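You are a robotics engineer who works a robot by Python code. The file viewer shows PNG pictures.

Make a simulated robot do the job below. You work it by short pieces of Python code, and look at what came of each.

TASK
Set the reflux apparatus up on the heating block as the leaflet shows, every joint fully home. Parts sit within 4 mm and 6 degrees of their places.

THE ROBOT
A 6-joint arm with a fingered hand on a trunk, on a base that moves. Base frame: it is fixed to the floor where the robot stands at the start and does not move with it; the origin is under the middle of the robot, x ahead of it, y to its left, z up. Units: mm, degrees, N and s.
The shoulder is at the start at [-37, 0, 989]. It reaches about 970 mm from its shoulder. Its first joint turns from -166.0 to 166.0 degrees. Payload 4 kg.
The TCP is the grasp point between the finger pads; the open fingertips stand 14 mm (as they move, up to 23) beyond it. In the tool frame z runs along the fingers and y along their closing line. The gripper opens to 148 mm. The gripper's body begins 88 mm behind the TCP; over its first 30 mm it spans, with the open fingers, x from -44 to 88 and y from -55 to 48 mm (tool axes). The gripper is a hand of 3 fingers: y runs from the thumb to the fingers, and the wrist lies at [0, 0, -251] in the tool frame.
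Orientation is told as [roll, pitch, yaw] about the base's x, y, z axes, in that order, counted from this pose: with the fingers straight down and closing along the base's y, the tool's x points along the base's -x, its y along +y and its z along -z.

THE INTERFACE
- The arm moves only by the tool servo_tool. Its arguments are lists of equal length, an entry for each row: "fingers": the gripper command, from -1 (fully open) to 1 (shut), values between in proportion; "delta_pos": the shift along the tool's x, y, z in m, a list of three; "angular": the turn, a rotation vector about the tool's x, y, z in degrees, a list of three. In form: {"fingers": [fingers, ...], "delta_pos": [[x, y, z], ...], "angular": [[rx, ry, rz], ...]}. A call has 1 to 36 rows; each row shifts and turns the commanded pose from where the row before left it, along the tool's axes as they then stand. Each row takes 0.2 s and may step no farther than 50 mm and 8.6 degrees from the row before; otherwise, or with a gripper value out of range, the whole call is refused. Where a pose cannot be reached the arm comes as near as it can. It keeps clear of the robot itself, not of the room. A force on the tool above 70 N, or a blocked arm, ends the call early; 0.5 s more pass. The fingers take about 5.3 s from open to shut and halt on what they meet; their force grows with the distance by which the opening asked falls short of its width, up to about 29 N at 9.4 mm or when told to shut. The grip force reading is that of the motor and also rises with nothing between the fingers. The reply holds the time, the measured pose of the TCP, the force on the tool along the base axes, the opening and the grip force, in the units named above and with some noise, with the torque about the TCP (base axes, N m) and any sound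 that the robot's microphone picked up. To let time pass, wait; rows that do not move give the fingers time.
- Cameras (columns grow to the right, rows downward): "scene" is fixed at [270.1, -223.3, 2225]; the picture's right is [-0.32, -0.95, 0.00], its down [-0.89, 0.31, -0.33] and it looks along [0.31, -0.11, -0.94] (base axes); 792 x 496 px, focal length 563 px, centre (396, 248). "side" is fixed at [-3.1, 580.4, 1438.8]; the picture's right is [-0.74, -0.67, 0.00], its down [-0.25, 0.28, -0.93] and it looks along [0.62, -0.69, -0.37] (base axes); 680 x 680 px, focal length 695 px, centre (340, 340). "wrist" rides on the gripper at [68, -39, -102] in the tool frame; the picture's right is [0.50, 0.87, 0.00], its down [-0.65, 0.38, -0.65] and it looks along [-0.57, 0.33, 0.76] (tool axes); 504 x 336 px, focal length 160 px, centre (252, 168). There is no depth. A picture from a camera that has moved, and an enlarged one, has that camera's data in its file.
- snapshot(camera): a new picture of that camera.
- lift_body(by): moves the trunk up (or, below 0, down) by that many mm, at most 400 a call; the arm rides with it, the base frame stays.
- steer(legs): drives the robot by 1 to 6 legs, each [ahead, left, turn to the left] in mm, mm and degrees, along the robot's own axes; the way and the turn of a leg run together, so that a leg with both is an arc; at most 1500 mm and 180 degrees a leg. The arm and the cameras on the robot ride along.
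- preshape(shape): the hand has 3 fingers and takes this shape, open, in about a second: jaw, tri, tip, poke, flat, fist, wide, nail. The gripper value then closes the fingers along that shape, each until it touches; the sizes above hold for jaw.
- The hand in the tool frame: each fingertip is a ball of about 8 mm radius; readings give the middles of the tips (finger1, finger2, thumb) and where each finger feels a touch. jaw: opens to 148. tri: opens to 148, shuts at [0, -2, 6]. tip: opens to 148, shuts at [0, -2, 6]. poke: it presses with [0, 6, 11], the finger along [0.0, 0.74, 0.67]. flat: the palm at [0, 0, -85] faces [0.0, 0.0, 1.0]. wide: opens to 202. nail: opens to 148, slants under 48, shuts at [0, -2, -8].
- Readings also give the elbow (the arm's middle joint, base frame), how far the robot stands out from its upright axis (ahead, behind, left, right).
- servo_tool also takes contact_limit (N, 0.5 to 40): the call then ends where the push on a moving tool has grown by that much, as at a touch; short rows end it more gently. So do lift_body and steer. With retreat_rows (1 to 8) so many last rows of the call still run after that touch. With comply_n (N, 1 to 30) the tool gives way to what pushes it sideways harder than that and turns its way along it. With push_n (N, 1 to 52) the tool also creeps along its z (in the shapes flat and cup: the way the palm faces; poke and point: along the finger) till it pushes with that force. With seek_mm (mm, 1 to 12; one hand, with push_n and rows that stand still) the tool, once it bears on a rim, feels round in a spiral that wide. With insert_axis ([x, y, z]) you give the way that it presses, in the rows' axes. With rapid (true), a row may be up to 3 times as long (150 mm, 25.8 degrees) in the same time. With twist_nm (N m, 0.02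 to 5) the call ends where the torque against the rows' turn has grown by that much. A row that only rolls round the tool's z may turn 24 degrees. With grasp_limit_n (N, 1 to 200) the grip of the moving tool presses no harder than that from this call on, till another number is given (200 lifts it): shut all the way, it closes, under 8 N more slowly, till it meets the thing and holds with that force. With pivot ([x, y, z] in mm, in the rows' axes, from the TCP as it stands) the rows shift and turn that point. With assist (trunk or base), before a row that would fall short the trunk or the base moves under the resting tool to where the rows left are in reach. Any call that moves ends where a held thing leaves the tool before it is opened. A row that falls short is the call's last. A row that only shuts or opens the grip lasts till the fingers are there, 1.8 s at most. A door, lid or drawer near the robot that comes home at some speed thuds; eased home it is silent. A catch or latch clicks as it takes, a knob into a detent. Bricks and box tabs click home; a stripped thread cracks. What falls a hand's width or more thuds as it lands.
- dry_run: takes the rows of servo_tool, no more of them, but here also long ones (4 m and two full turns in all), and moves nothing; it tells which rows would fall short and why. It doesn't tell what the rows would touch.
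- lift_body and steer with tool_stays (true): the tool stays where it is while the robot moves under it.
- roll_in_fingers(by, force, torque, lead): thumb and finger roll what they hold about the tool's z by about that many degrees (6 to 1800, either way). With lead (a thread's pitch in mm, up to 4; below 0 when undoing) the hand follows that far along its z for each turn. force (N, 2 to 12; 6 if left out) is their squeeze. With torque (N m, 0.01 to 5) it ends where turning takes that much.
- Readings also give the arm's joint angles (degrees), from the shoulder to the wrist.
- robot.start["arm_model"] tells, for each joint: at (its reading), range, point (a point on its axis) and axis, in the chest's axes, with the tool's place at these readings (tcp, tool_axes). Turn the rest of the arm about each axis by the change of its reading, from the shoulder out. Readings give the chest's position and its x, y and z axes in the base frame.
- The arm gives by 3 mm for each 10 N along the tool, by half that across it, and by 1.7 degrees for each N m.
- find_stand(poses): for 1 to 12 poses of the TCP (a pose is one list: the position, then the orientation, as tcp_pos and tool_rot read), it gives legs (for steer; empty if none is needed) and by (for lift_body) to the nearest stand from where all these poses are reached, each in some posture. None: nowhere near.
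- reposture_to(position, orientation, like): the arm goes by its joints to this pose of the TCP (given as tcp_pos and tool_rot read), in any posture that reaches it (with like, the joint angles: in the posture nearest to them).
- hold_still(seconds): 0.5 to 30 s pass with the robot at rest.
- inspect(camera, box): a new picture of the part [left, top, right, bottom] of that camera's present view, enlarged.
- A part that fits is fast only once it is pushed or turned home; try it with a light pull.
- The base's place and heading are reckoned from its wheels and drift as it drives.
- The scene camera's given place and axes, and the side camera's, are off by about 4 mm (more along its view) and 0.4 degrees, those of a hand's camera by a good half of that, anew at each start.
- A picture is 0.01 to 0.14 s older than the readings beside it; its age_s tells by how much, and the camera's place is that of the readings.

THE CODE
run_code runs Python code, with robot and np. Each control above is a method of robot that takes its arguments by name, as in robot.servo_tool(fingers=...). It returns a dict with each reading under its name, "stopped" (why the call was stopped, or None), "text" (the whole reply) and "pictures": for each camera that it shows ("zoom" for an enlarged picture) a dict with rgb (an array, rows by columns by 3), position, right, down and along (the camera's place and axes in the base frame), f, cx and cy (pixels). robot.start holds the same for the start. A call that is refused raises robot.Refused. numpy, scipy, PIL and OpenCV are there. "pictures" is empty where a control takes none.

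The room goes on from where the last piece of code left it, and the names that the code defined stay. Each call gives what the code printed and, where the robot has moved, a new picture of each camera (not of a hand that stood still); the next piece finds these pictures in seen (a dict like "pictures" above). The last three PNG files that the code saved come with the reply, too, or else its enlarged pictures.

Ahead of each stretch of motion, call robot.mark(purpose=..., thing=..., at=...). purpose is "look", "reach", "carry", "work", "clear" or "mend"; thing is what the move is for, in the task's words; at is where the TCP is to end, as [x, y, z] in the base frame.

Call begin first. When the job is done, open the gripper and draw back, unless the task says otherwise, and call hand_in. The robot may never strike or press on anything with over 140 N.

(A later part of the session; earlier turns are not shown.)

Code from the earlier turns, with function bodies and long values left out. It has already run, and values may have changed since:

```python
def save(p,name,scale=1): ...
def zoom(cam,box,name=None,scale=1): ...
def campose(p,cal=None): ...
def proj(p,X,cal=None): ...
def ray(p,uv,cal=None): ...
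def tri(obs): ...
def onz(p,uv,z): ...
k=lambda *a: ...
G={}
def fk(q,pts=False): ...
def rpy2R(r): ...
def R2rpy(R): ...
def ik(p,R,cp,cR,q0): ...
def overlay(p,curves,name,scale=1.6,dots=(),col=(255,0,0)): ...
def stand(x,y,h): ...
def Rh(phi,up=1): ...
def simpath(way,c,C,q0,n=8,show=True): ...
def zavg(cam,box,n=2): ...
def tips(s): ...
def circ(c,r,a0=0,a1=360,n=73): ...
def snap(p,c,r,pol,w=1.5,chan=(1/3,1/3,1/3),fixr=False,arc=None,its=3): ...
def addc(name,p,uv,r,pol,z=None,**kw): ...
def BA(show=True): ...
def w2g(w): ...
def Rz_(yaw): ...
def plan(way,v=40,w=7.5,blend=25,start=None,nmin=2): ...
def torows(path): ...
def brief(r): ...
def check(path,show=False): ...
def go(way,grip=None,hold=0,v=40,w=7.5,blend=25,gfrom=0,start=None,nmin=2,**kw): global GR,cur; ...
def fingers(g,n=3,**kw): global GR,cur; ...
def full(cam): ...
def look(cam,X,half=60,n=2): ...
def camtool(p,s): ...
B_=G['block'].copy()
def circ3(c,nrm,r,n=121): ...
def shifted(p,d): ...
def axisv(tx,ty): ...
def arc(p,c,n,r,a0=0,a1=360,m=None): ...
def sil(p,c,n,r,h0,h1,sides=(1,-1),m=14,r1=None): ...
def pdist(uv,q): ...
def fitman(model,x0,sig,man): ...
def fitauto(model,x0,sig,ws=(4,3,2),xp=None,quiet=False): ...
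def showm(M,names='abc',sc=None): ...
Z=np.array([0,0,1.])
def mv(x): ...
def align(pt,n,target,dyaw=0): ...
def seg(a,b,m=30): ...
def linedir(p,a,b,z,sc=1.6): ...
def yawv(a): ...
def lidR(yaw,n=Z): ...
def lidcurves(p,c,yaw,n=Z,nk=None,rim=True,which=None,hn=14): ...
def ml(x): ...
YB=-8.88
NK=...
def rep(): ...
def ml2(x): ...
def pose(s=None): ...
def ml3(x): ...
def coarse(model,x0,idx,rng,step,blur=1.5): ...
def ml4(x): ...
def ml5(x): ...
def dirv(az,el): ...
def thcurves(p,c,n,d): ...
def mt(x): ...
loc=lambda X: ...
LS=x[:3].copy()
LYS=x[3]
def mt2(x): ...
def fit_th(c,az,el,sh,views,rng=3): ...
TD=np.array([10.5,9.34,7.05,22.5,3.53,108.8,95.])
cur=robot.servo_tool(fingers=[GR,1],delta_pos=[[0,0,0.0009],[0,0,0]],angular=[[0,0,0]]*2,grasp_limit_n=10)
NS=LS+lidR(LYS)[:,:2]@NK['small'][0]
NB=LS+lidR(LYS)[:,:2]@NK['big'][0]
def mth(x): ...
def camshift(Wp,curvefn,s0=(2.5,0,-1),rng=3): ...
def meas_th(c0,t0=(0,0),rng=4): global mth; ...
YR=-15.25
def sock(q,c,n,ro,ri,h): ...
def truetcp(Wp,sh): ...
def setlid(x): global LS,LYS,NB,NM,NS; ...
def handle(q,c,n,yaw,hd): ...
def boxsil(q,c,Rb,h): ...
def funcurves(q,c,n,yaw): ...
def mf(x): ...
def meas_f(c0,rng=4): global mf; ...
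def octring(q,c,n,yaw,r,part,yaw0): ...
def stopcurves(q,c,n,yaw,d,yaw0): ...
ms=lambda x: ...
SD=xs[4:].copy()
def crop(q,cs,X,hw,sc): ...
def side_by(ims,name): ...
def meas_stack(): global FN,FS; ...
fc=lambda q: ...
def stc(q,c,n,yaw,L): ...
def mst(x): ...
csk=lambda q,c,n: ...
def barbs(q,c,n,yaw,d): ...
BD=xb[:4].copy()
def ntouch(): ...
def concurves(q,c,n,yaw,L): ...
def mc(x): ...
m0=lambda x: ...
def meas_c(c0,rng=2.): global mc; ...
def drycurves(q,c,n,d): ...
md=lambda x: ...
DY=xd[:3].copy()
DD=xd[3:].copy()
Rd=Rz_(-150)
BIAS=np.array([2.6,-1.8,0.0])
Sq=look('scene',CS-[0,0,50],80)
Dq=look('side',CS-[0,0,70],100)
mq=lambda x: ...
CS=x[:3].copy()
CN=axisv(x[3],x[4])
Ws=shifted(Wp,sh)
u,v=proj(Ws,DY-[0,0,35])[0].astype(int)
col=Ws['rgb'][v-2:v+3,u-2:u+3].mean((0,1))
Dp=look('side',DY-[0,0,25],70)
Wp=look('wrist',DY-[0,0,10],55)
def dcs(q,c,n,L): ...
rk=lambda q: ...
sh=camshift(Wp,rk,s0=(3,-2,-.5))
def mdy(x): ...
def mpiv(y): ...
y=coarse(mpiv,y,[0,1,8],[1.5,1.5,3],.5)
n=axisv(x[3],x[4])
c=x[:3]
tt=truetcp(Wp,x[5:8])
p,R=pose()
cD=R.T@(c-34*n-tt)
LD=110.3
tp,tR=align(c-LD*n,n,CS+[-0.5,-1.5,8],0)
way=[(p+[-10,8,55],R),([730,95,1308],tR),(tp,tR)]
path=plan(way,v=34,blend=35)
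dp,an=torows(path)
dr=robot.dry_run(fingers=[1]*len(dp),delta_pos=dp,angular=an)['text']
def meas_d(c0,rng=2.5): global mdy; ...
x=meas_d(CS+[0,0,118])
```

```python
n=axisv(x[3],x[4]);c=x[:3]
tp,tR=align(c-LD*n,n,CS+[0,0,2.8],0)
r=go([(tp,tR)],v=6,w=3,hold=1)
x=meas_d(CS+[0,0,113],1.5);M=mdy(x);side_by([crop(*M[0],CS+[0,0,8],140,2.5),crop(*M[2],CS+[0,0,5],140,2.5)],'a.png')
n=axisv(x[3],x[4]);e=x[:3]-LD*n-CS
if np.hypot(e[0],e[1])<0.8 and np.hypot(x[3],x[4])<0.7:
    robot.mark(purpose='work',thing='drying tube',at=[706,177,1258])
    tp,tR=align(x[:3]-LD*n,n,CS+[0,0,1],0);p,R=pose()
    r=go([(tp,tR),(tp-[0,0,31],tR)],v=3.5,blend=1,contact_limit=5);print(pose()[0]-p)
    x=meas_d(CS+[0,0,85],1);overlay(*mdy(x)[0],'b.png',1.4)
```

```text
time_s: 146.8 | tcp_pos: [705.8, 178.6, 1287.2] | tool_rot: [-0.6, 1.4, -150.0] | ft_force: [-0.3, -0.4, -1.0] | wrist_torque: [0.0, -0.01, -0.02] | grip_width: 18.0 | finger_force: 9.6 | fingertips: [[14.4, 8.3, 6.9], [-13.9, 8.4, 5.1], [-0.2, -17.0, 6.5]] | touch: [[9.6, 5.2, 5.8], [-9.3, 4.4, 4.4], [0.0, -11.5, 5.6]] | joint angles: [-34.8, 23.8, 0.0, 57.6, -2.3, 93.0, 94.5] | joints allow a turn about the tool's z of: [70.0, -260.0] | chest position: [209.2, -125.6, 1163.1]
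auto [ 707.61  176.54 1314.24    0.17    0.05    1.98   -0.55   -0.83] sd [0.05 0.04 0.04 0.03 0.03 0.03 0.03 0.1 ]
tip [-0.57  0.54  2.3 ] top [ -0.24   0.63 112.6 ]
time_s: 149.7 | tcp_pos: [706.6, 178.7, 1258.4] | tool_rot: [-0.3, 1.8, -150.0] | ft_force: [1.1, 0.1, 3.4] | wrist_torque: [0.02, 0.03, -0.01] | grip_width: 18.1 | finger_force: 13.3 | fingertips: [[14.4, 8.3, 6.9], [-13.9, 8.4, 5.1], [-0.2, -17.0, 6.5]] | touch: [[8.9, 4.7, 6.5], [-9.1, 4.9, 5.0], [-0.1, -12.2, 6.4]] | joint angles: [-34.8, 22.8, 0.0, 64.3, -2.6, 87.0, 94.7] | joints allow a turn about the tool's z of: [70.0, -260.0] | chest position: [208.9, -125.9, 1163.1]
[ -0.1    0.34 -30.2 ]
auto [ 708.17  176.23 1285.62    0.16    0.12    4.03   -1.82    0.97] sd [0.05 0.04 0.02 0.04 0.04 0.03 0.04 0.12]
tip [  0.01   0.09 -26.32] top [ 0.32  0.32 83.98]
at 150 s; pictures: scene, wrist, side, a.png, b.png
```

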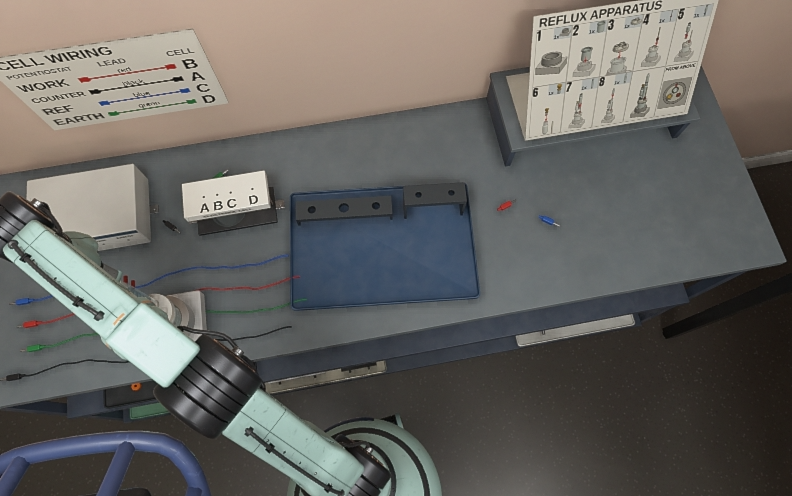

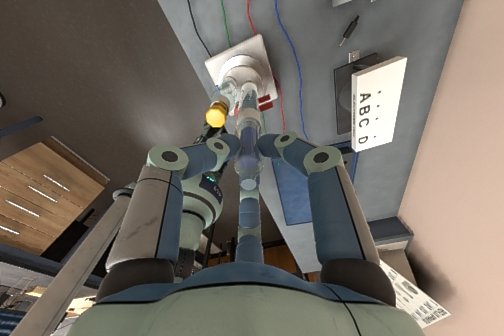

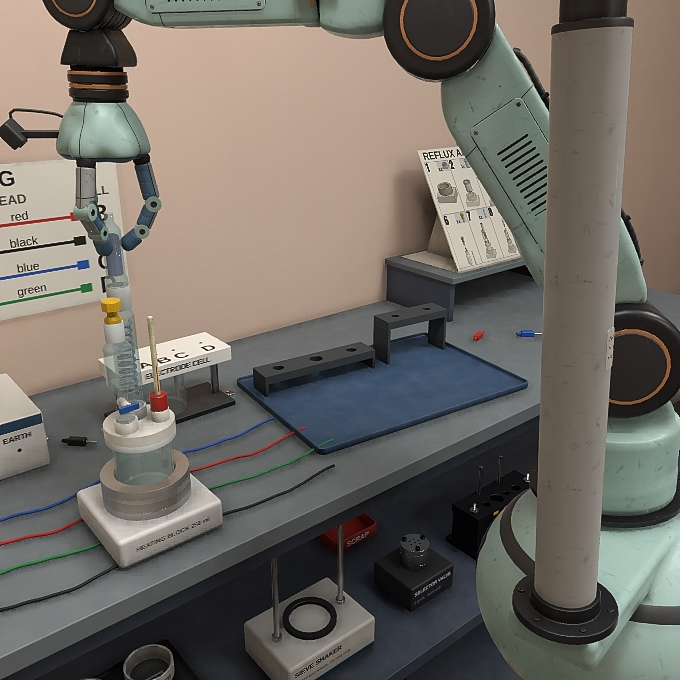

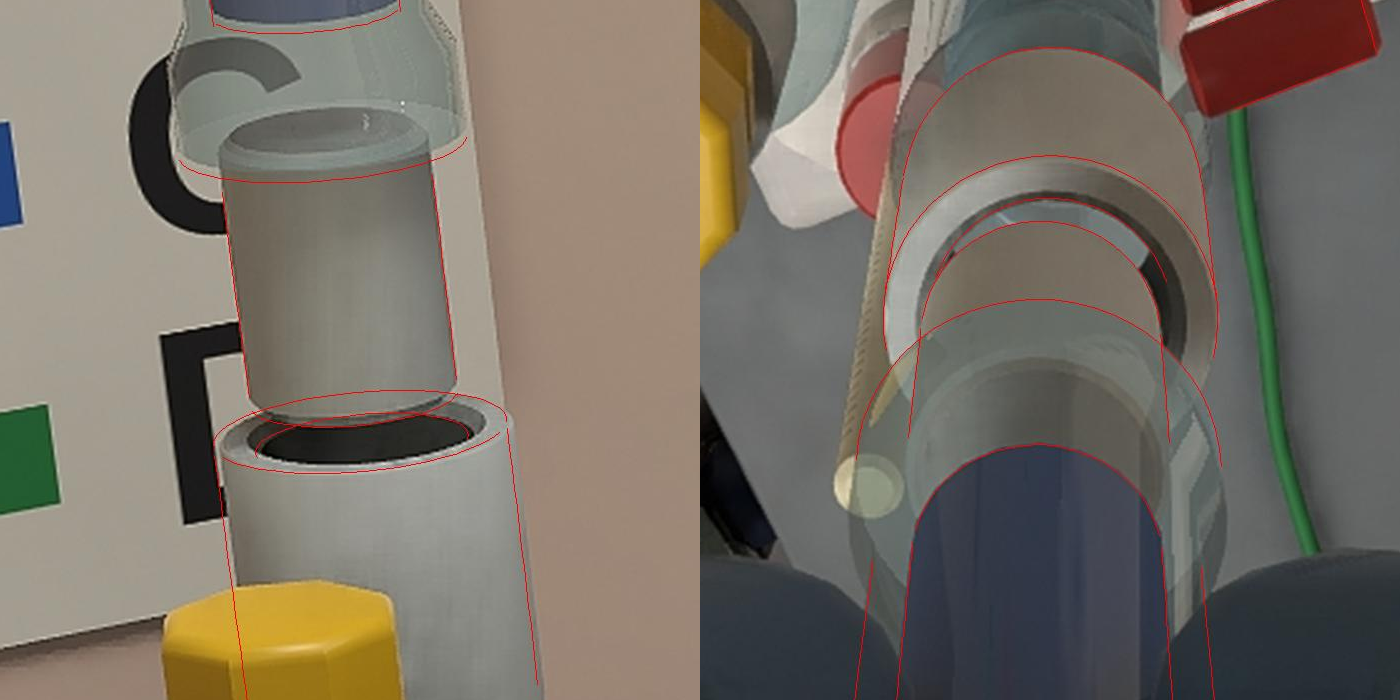

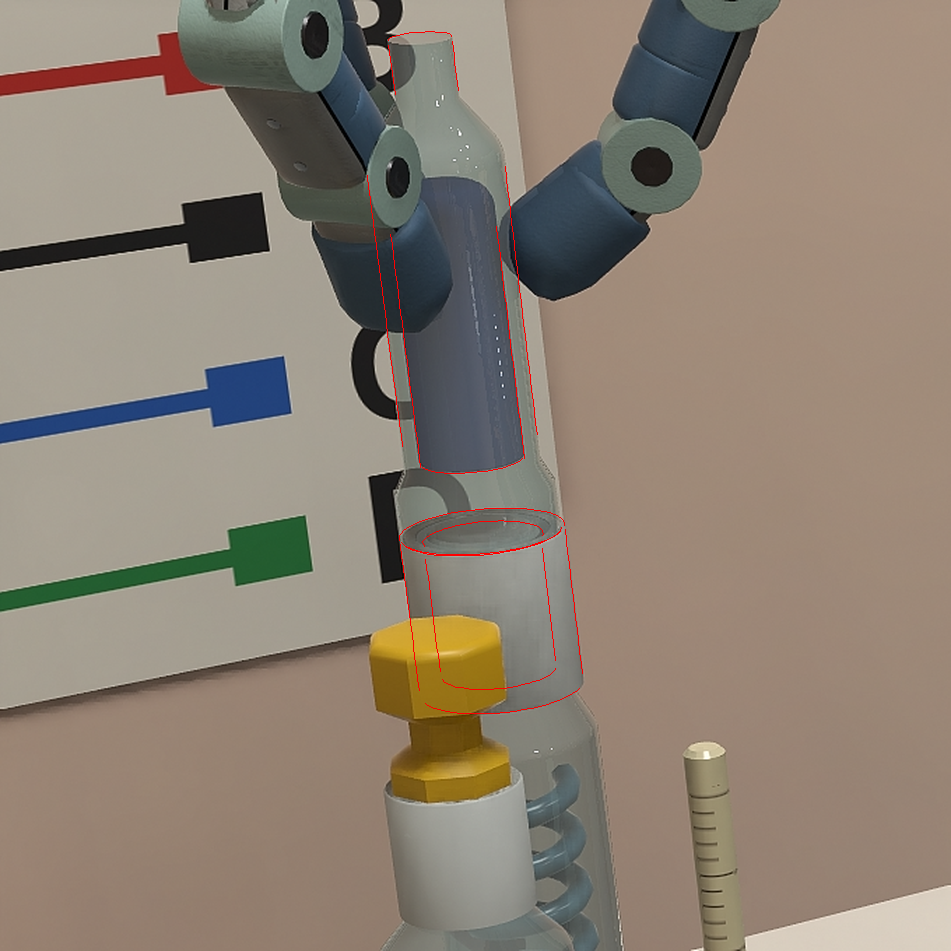

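```python
robot.mark(purpose='clear',thing='drying tube',at=[580,-110,1325])
fingers(w2g(44),n=1)
p,R=pose()
r=go([(p+[0,0,72],R),([580,-110,1325],Rd)],v=32,blend=18,grip=-1,hold=1)
meas_stack()
Sq=look('scene',CS-[0,0,30],90,n=3);Dq=look('side',CS-[0,0,95],215,n=3);Du=look('side',CS+[0,0,10],90);Dl=look('side',LS+[0,0,20],100)
x=fitauto(lambda x:[(q,csk(q,x[:3],axisv(x[3],x[4]))[2:]+sil(q,x[:3],axisv(x[3],x[4]),15,-150,-38,m=30)+(barbs(q,x[:3],axisv(x[3],x[4]),x[5],BD) if q is Sq else [])) for q in (Sq,Du,Dl)],np.r_[CS,0,0,YB],np.r_[2,2,1,1,1,3],ws=(5,3,2))
Rb=lidR(YB);ideal=lambda k_,h:B_+Rb[:,:2]@NK[k_][0]+[0,0,84+h]
print('condenser',x[:3]-ideal('big',156.3),'yaw',x[5]-YB)
x=fitauto(lambda x:[(q,drycurves(q,x[:3],axisv(x[3],x[4]),DD)) for q in (Sq,Du)],np.r_[CS+[0,0,84],0,0],np.r_[2,2,1,1,1],ws=(5,3,2));print('drying',x[:3]-ideal('big',240.6))
x=fitauto(lambda x:[(q,stopcurves(q,x[:3],Z,x[3],SD,YB)) for q in (Sq,Du)],np.r_[FS+[0,0,25.7],YB],np.r_[2,2,1,3],ws=(5,3,2));print('stopper',x[:3]-ideal('mid',149.9),x[3]-YB)
x=fitauto(lambda x:[(q,thcurves(q,x[:3],axisv(*x[3:]),TD)) for q in (Sq,Dl)],np.r_[NS+[0,0,11],0,0],np.ones(5),ws=(4,3,2));print('thermo',x[:3]-ideal('small',10.9))
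print('funnel',FS-ideal('mid',124.2),'lid',LS-B_-[0,0,84],LYS-YB)
x=fitauto(lambda x:[(q,[arc(q,x,Z,55,-80,80)]) for q in (look('scene',B_,80),look('side',B_,80))],B_,np.ones(3),ws=(4,2));print('block',x-B_)
save(Dq,'a.png',1.7);save(Sq,'b.png',1.6)
```

```text
time_s: 151.0 | tcp_pos: [706.6, 178.8, 1258.3] | tool_rot: [-0.4, 1.8, -150.0] | ft_force: [-0.7, -0.4, 0.6] | mean force: [0.02, -0.23, 0.81] | wrist_torque: [-0.03, -0.01, -0.01] | grip_width: 44.6 | finger_force: 0.0 | fingertips: [[25.5, 14.3, 6.6], [-24.7, 13.4, 6.4], [0.4, -29.5, 6.5]] | joint angles: [-34.8, 22.8, 0.0, 64.3, -2.7, 87.1, 94.8] | joints allow a turn about the tool's z of: [70.0, -260.0] | chest position: [209.1, -125.7, 1163.1]
time_s: 154.5 | tcp_pos: [577.4, -109.5, 1323.2] | tool_rot: [0.0, -0.1, -150.2] | ft_force: [0.6, 0.2, -0.3] | wrist_torque: [0.01, -0.03, 0.0] | grip_width: 147.9 | finger_force: 0.2 | fingertips: [[71.2, 41.4, 6.5], [-71.4, 41.8, 5.6], [-0.6, -82.9, 5.5]] | joint angles: [-3.2, -11.6, 0.0, 96.8, -0.4, 89.9, 63.4] | joints allow a turn about the tool's z of: [100.0, -230.0] | chest position: [209.1, -125.7, 1163.1]
auto [ 691.97  177.8  1045.2    -8.47] sd [0.05 0.03 0.05 0.13]
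auto [ 681.55  201.44 1169.34   -0.24    0.16   -8.73] sd [0.04 0.03 0.04 0.03 0.04 0.24]
funnel top [ -0.24   0.34 124.14] foot [ 0.27 -0.02  0.14]
auto [ 707.87  175.91 1201.71    0.06    0.21   -9.37] sd [0.06 0.05 0.05 0.05 0.04 0.11]
condenser [-0.47  1.12  0.07] yaw -0.4898833507452025
auto [ 707.4   175.91 1285.97   -0.09    0.05] sd [0.07 0.05 0.03 0.09 0.06]
drying [-0.94  1.12  0.03]
auto [ 681.56  201.99 1195.22   -9.35] sd [0.05 0.03 0.03 0.74]
stopper [-0.96  1.35 -0.02] -0.472398480515821
auto [ 675.95  157.49 1056.23   -0.16    0.04] sd [0.05 0.04 0.04 0.05 0.04]
thermo [-0.71  0.57 -0.01]
funnel [-0.97  0.81 -0.2 ] lid [-0.57  0.54 -0.14] 0.41306109735781504
auto [692.54 177.5  961.69] sd [0.11 0.06 0.09]
block [0.   0.24 0.35]
at 155 s; pictures: scene, wrist, side, a.png, b.png
```

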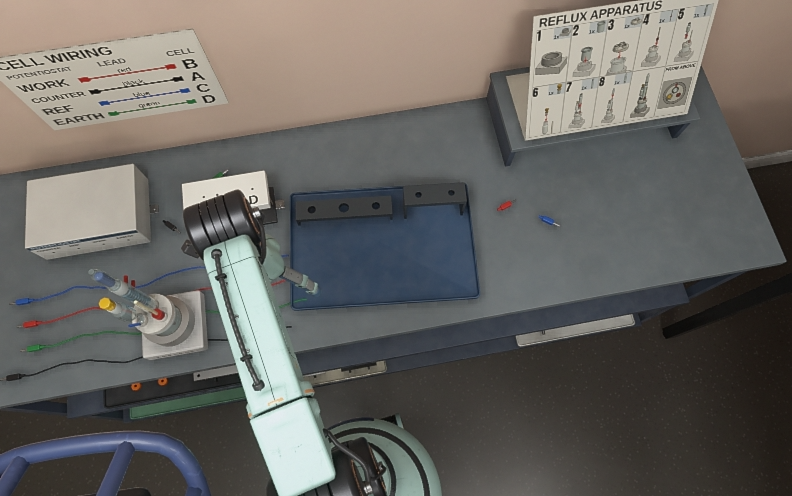

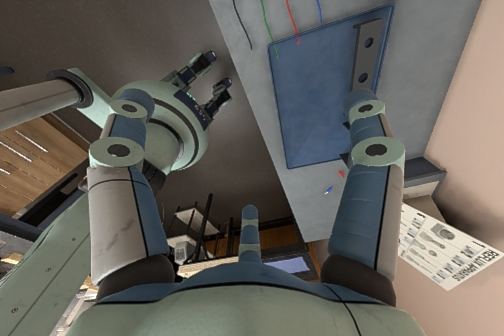

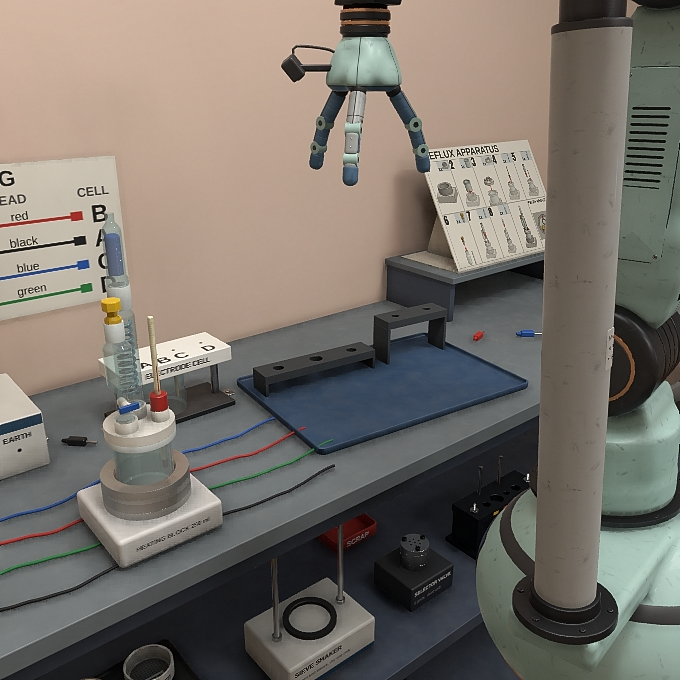

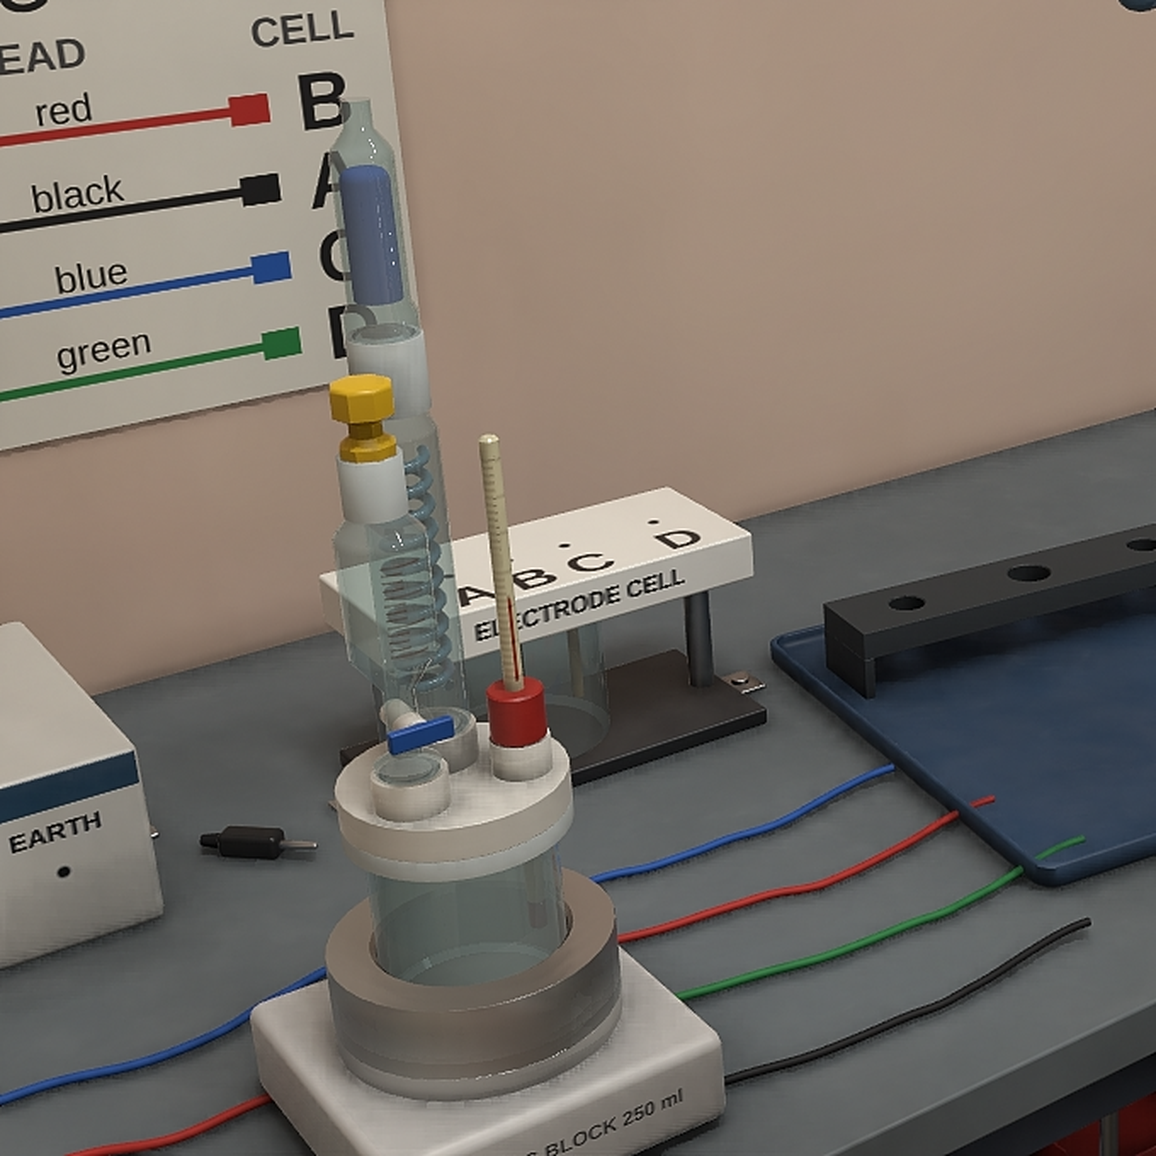

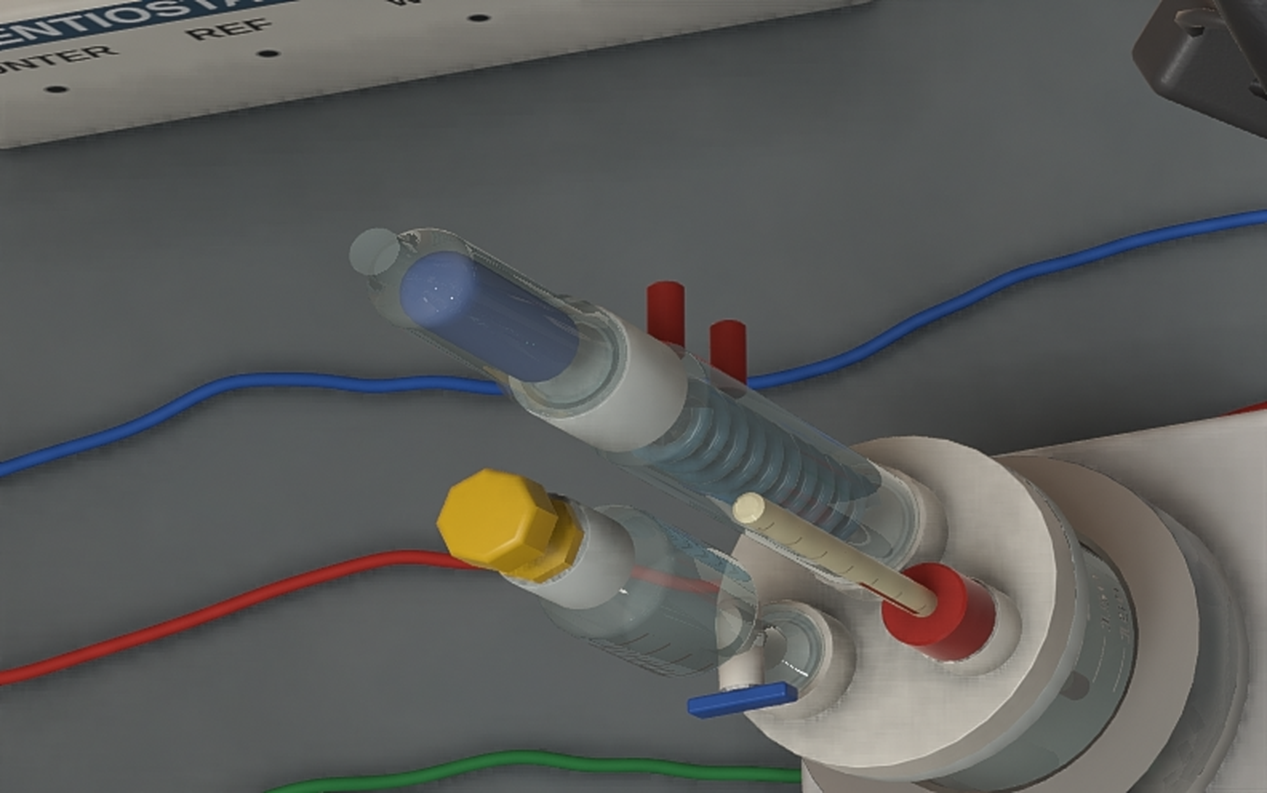

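Request:
hand_in()

```text
Handed in.
```

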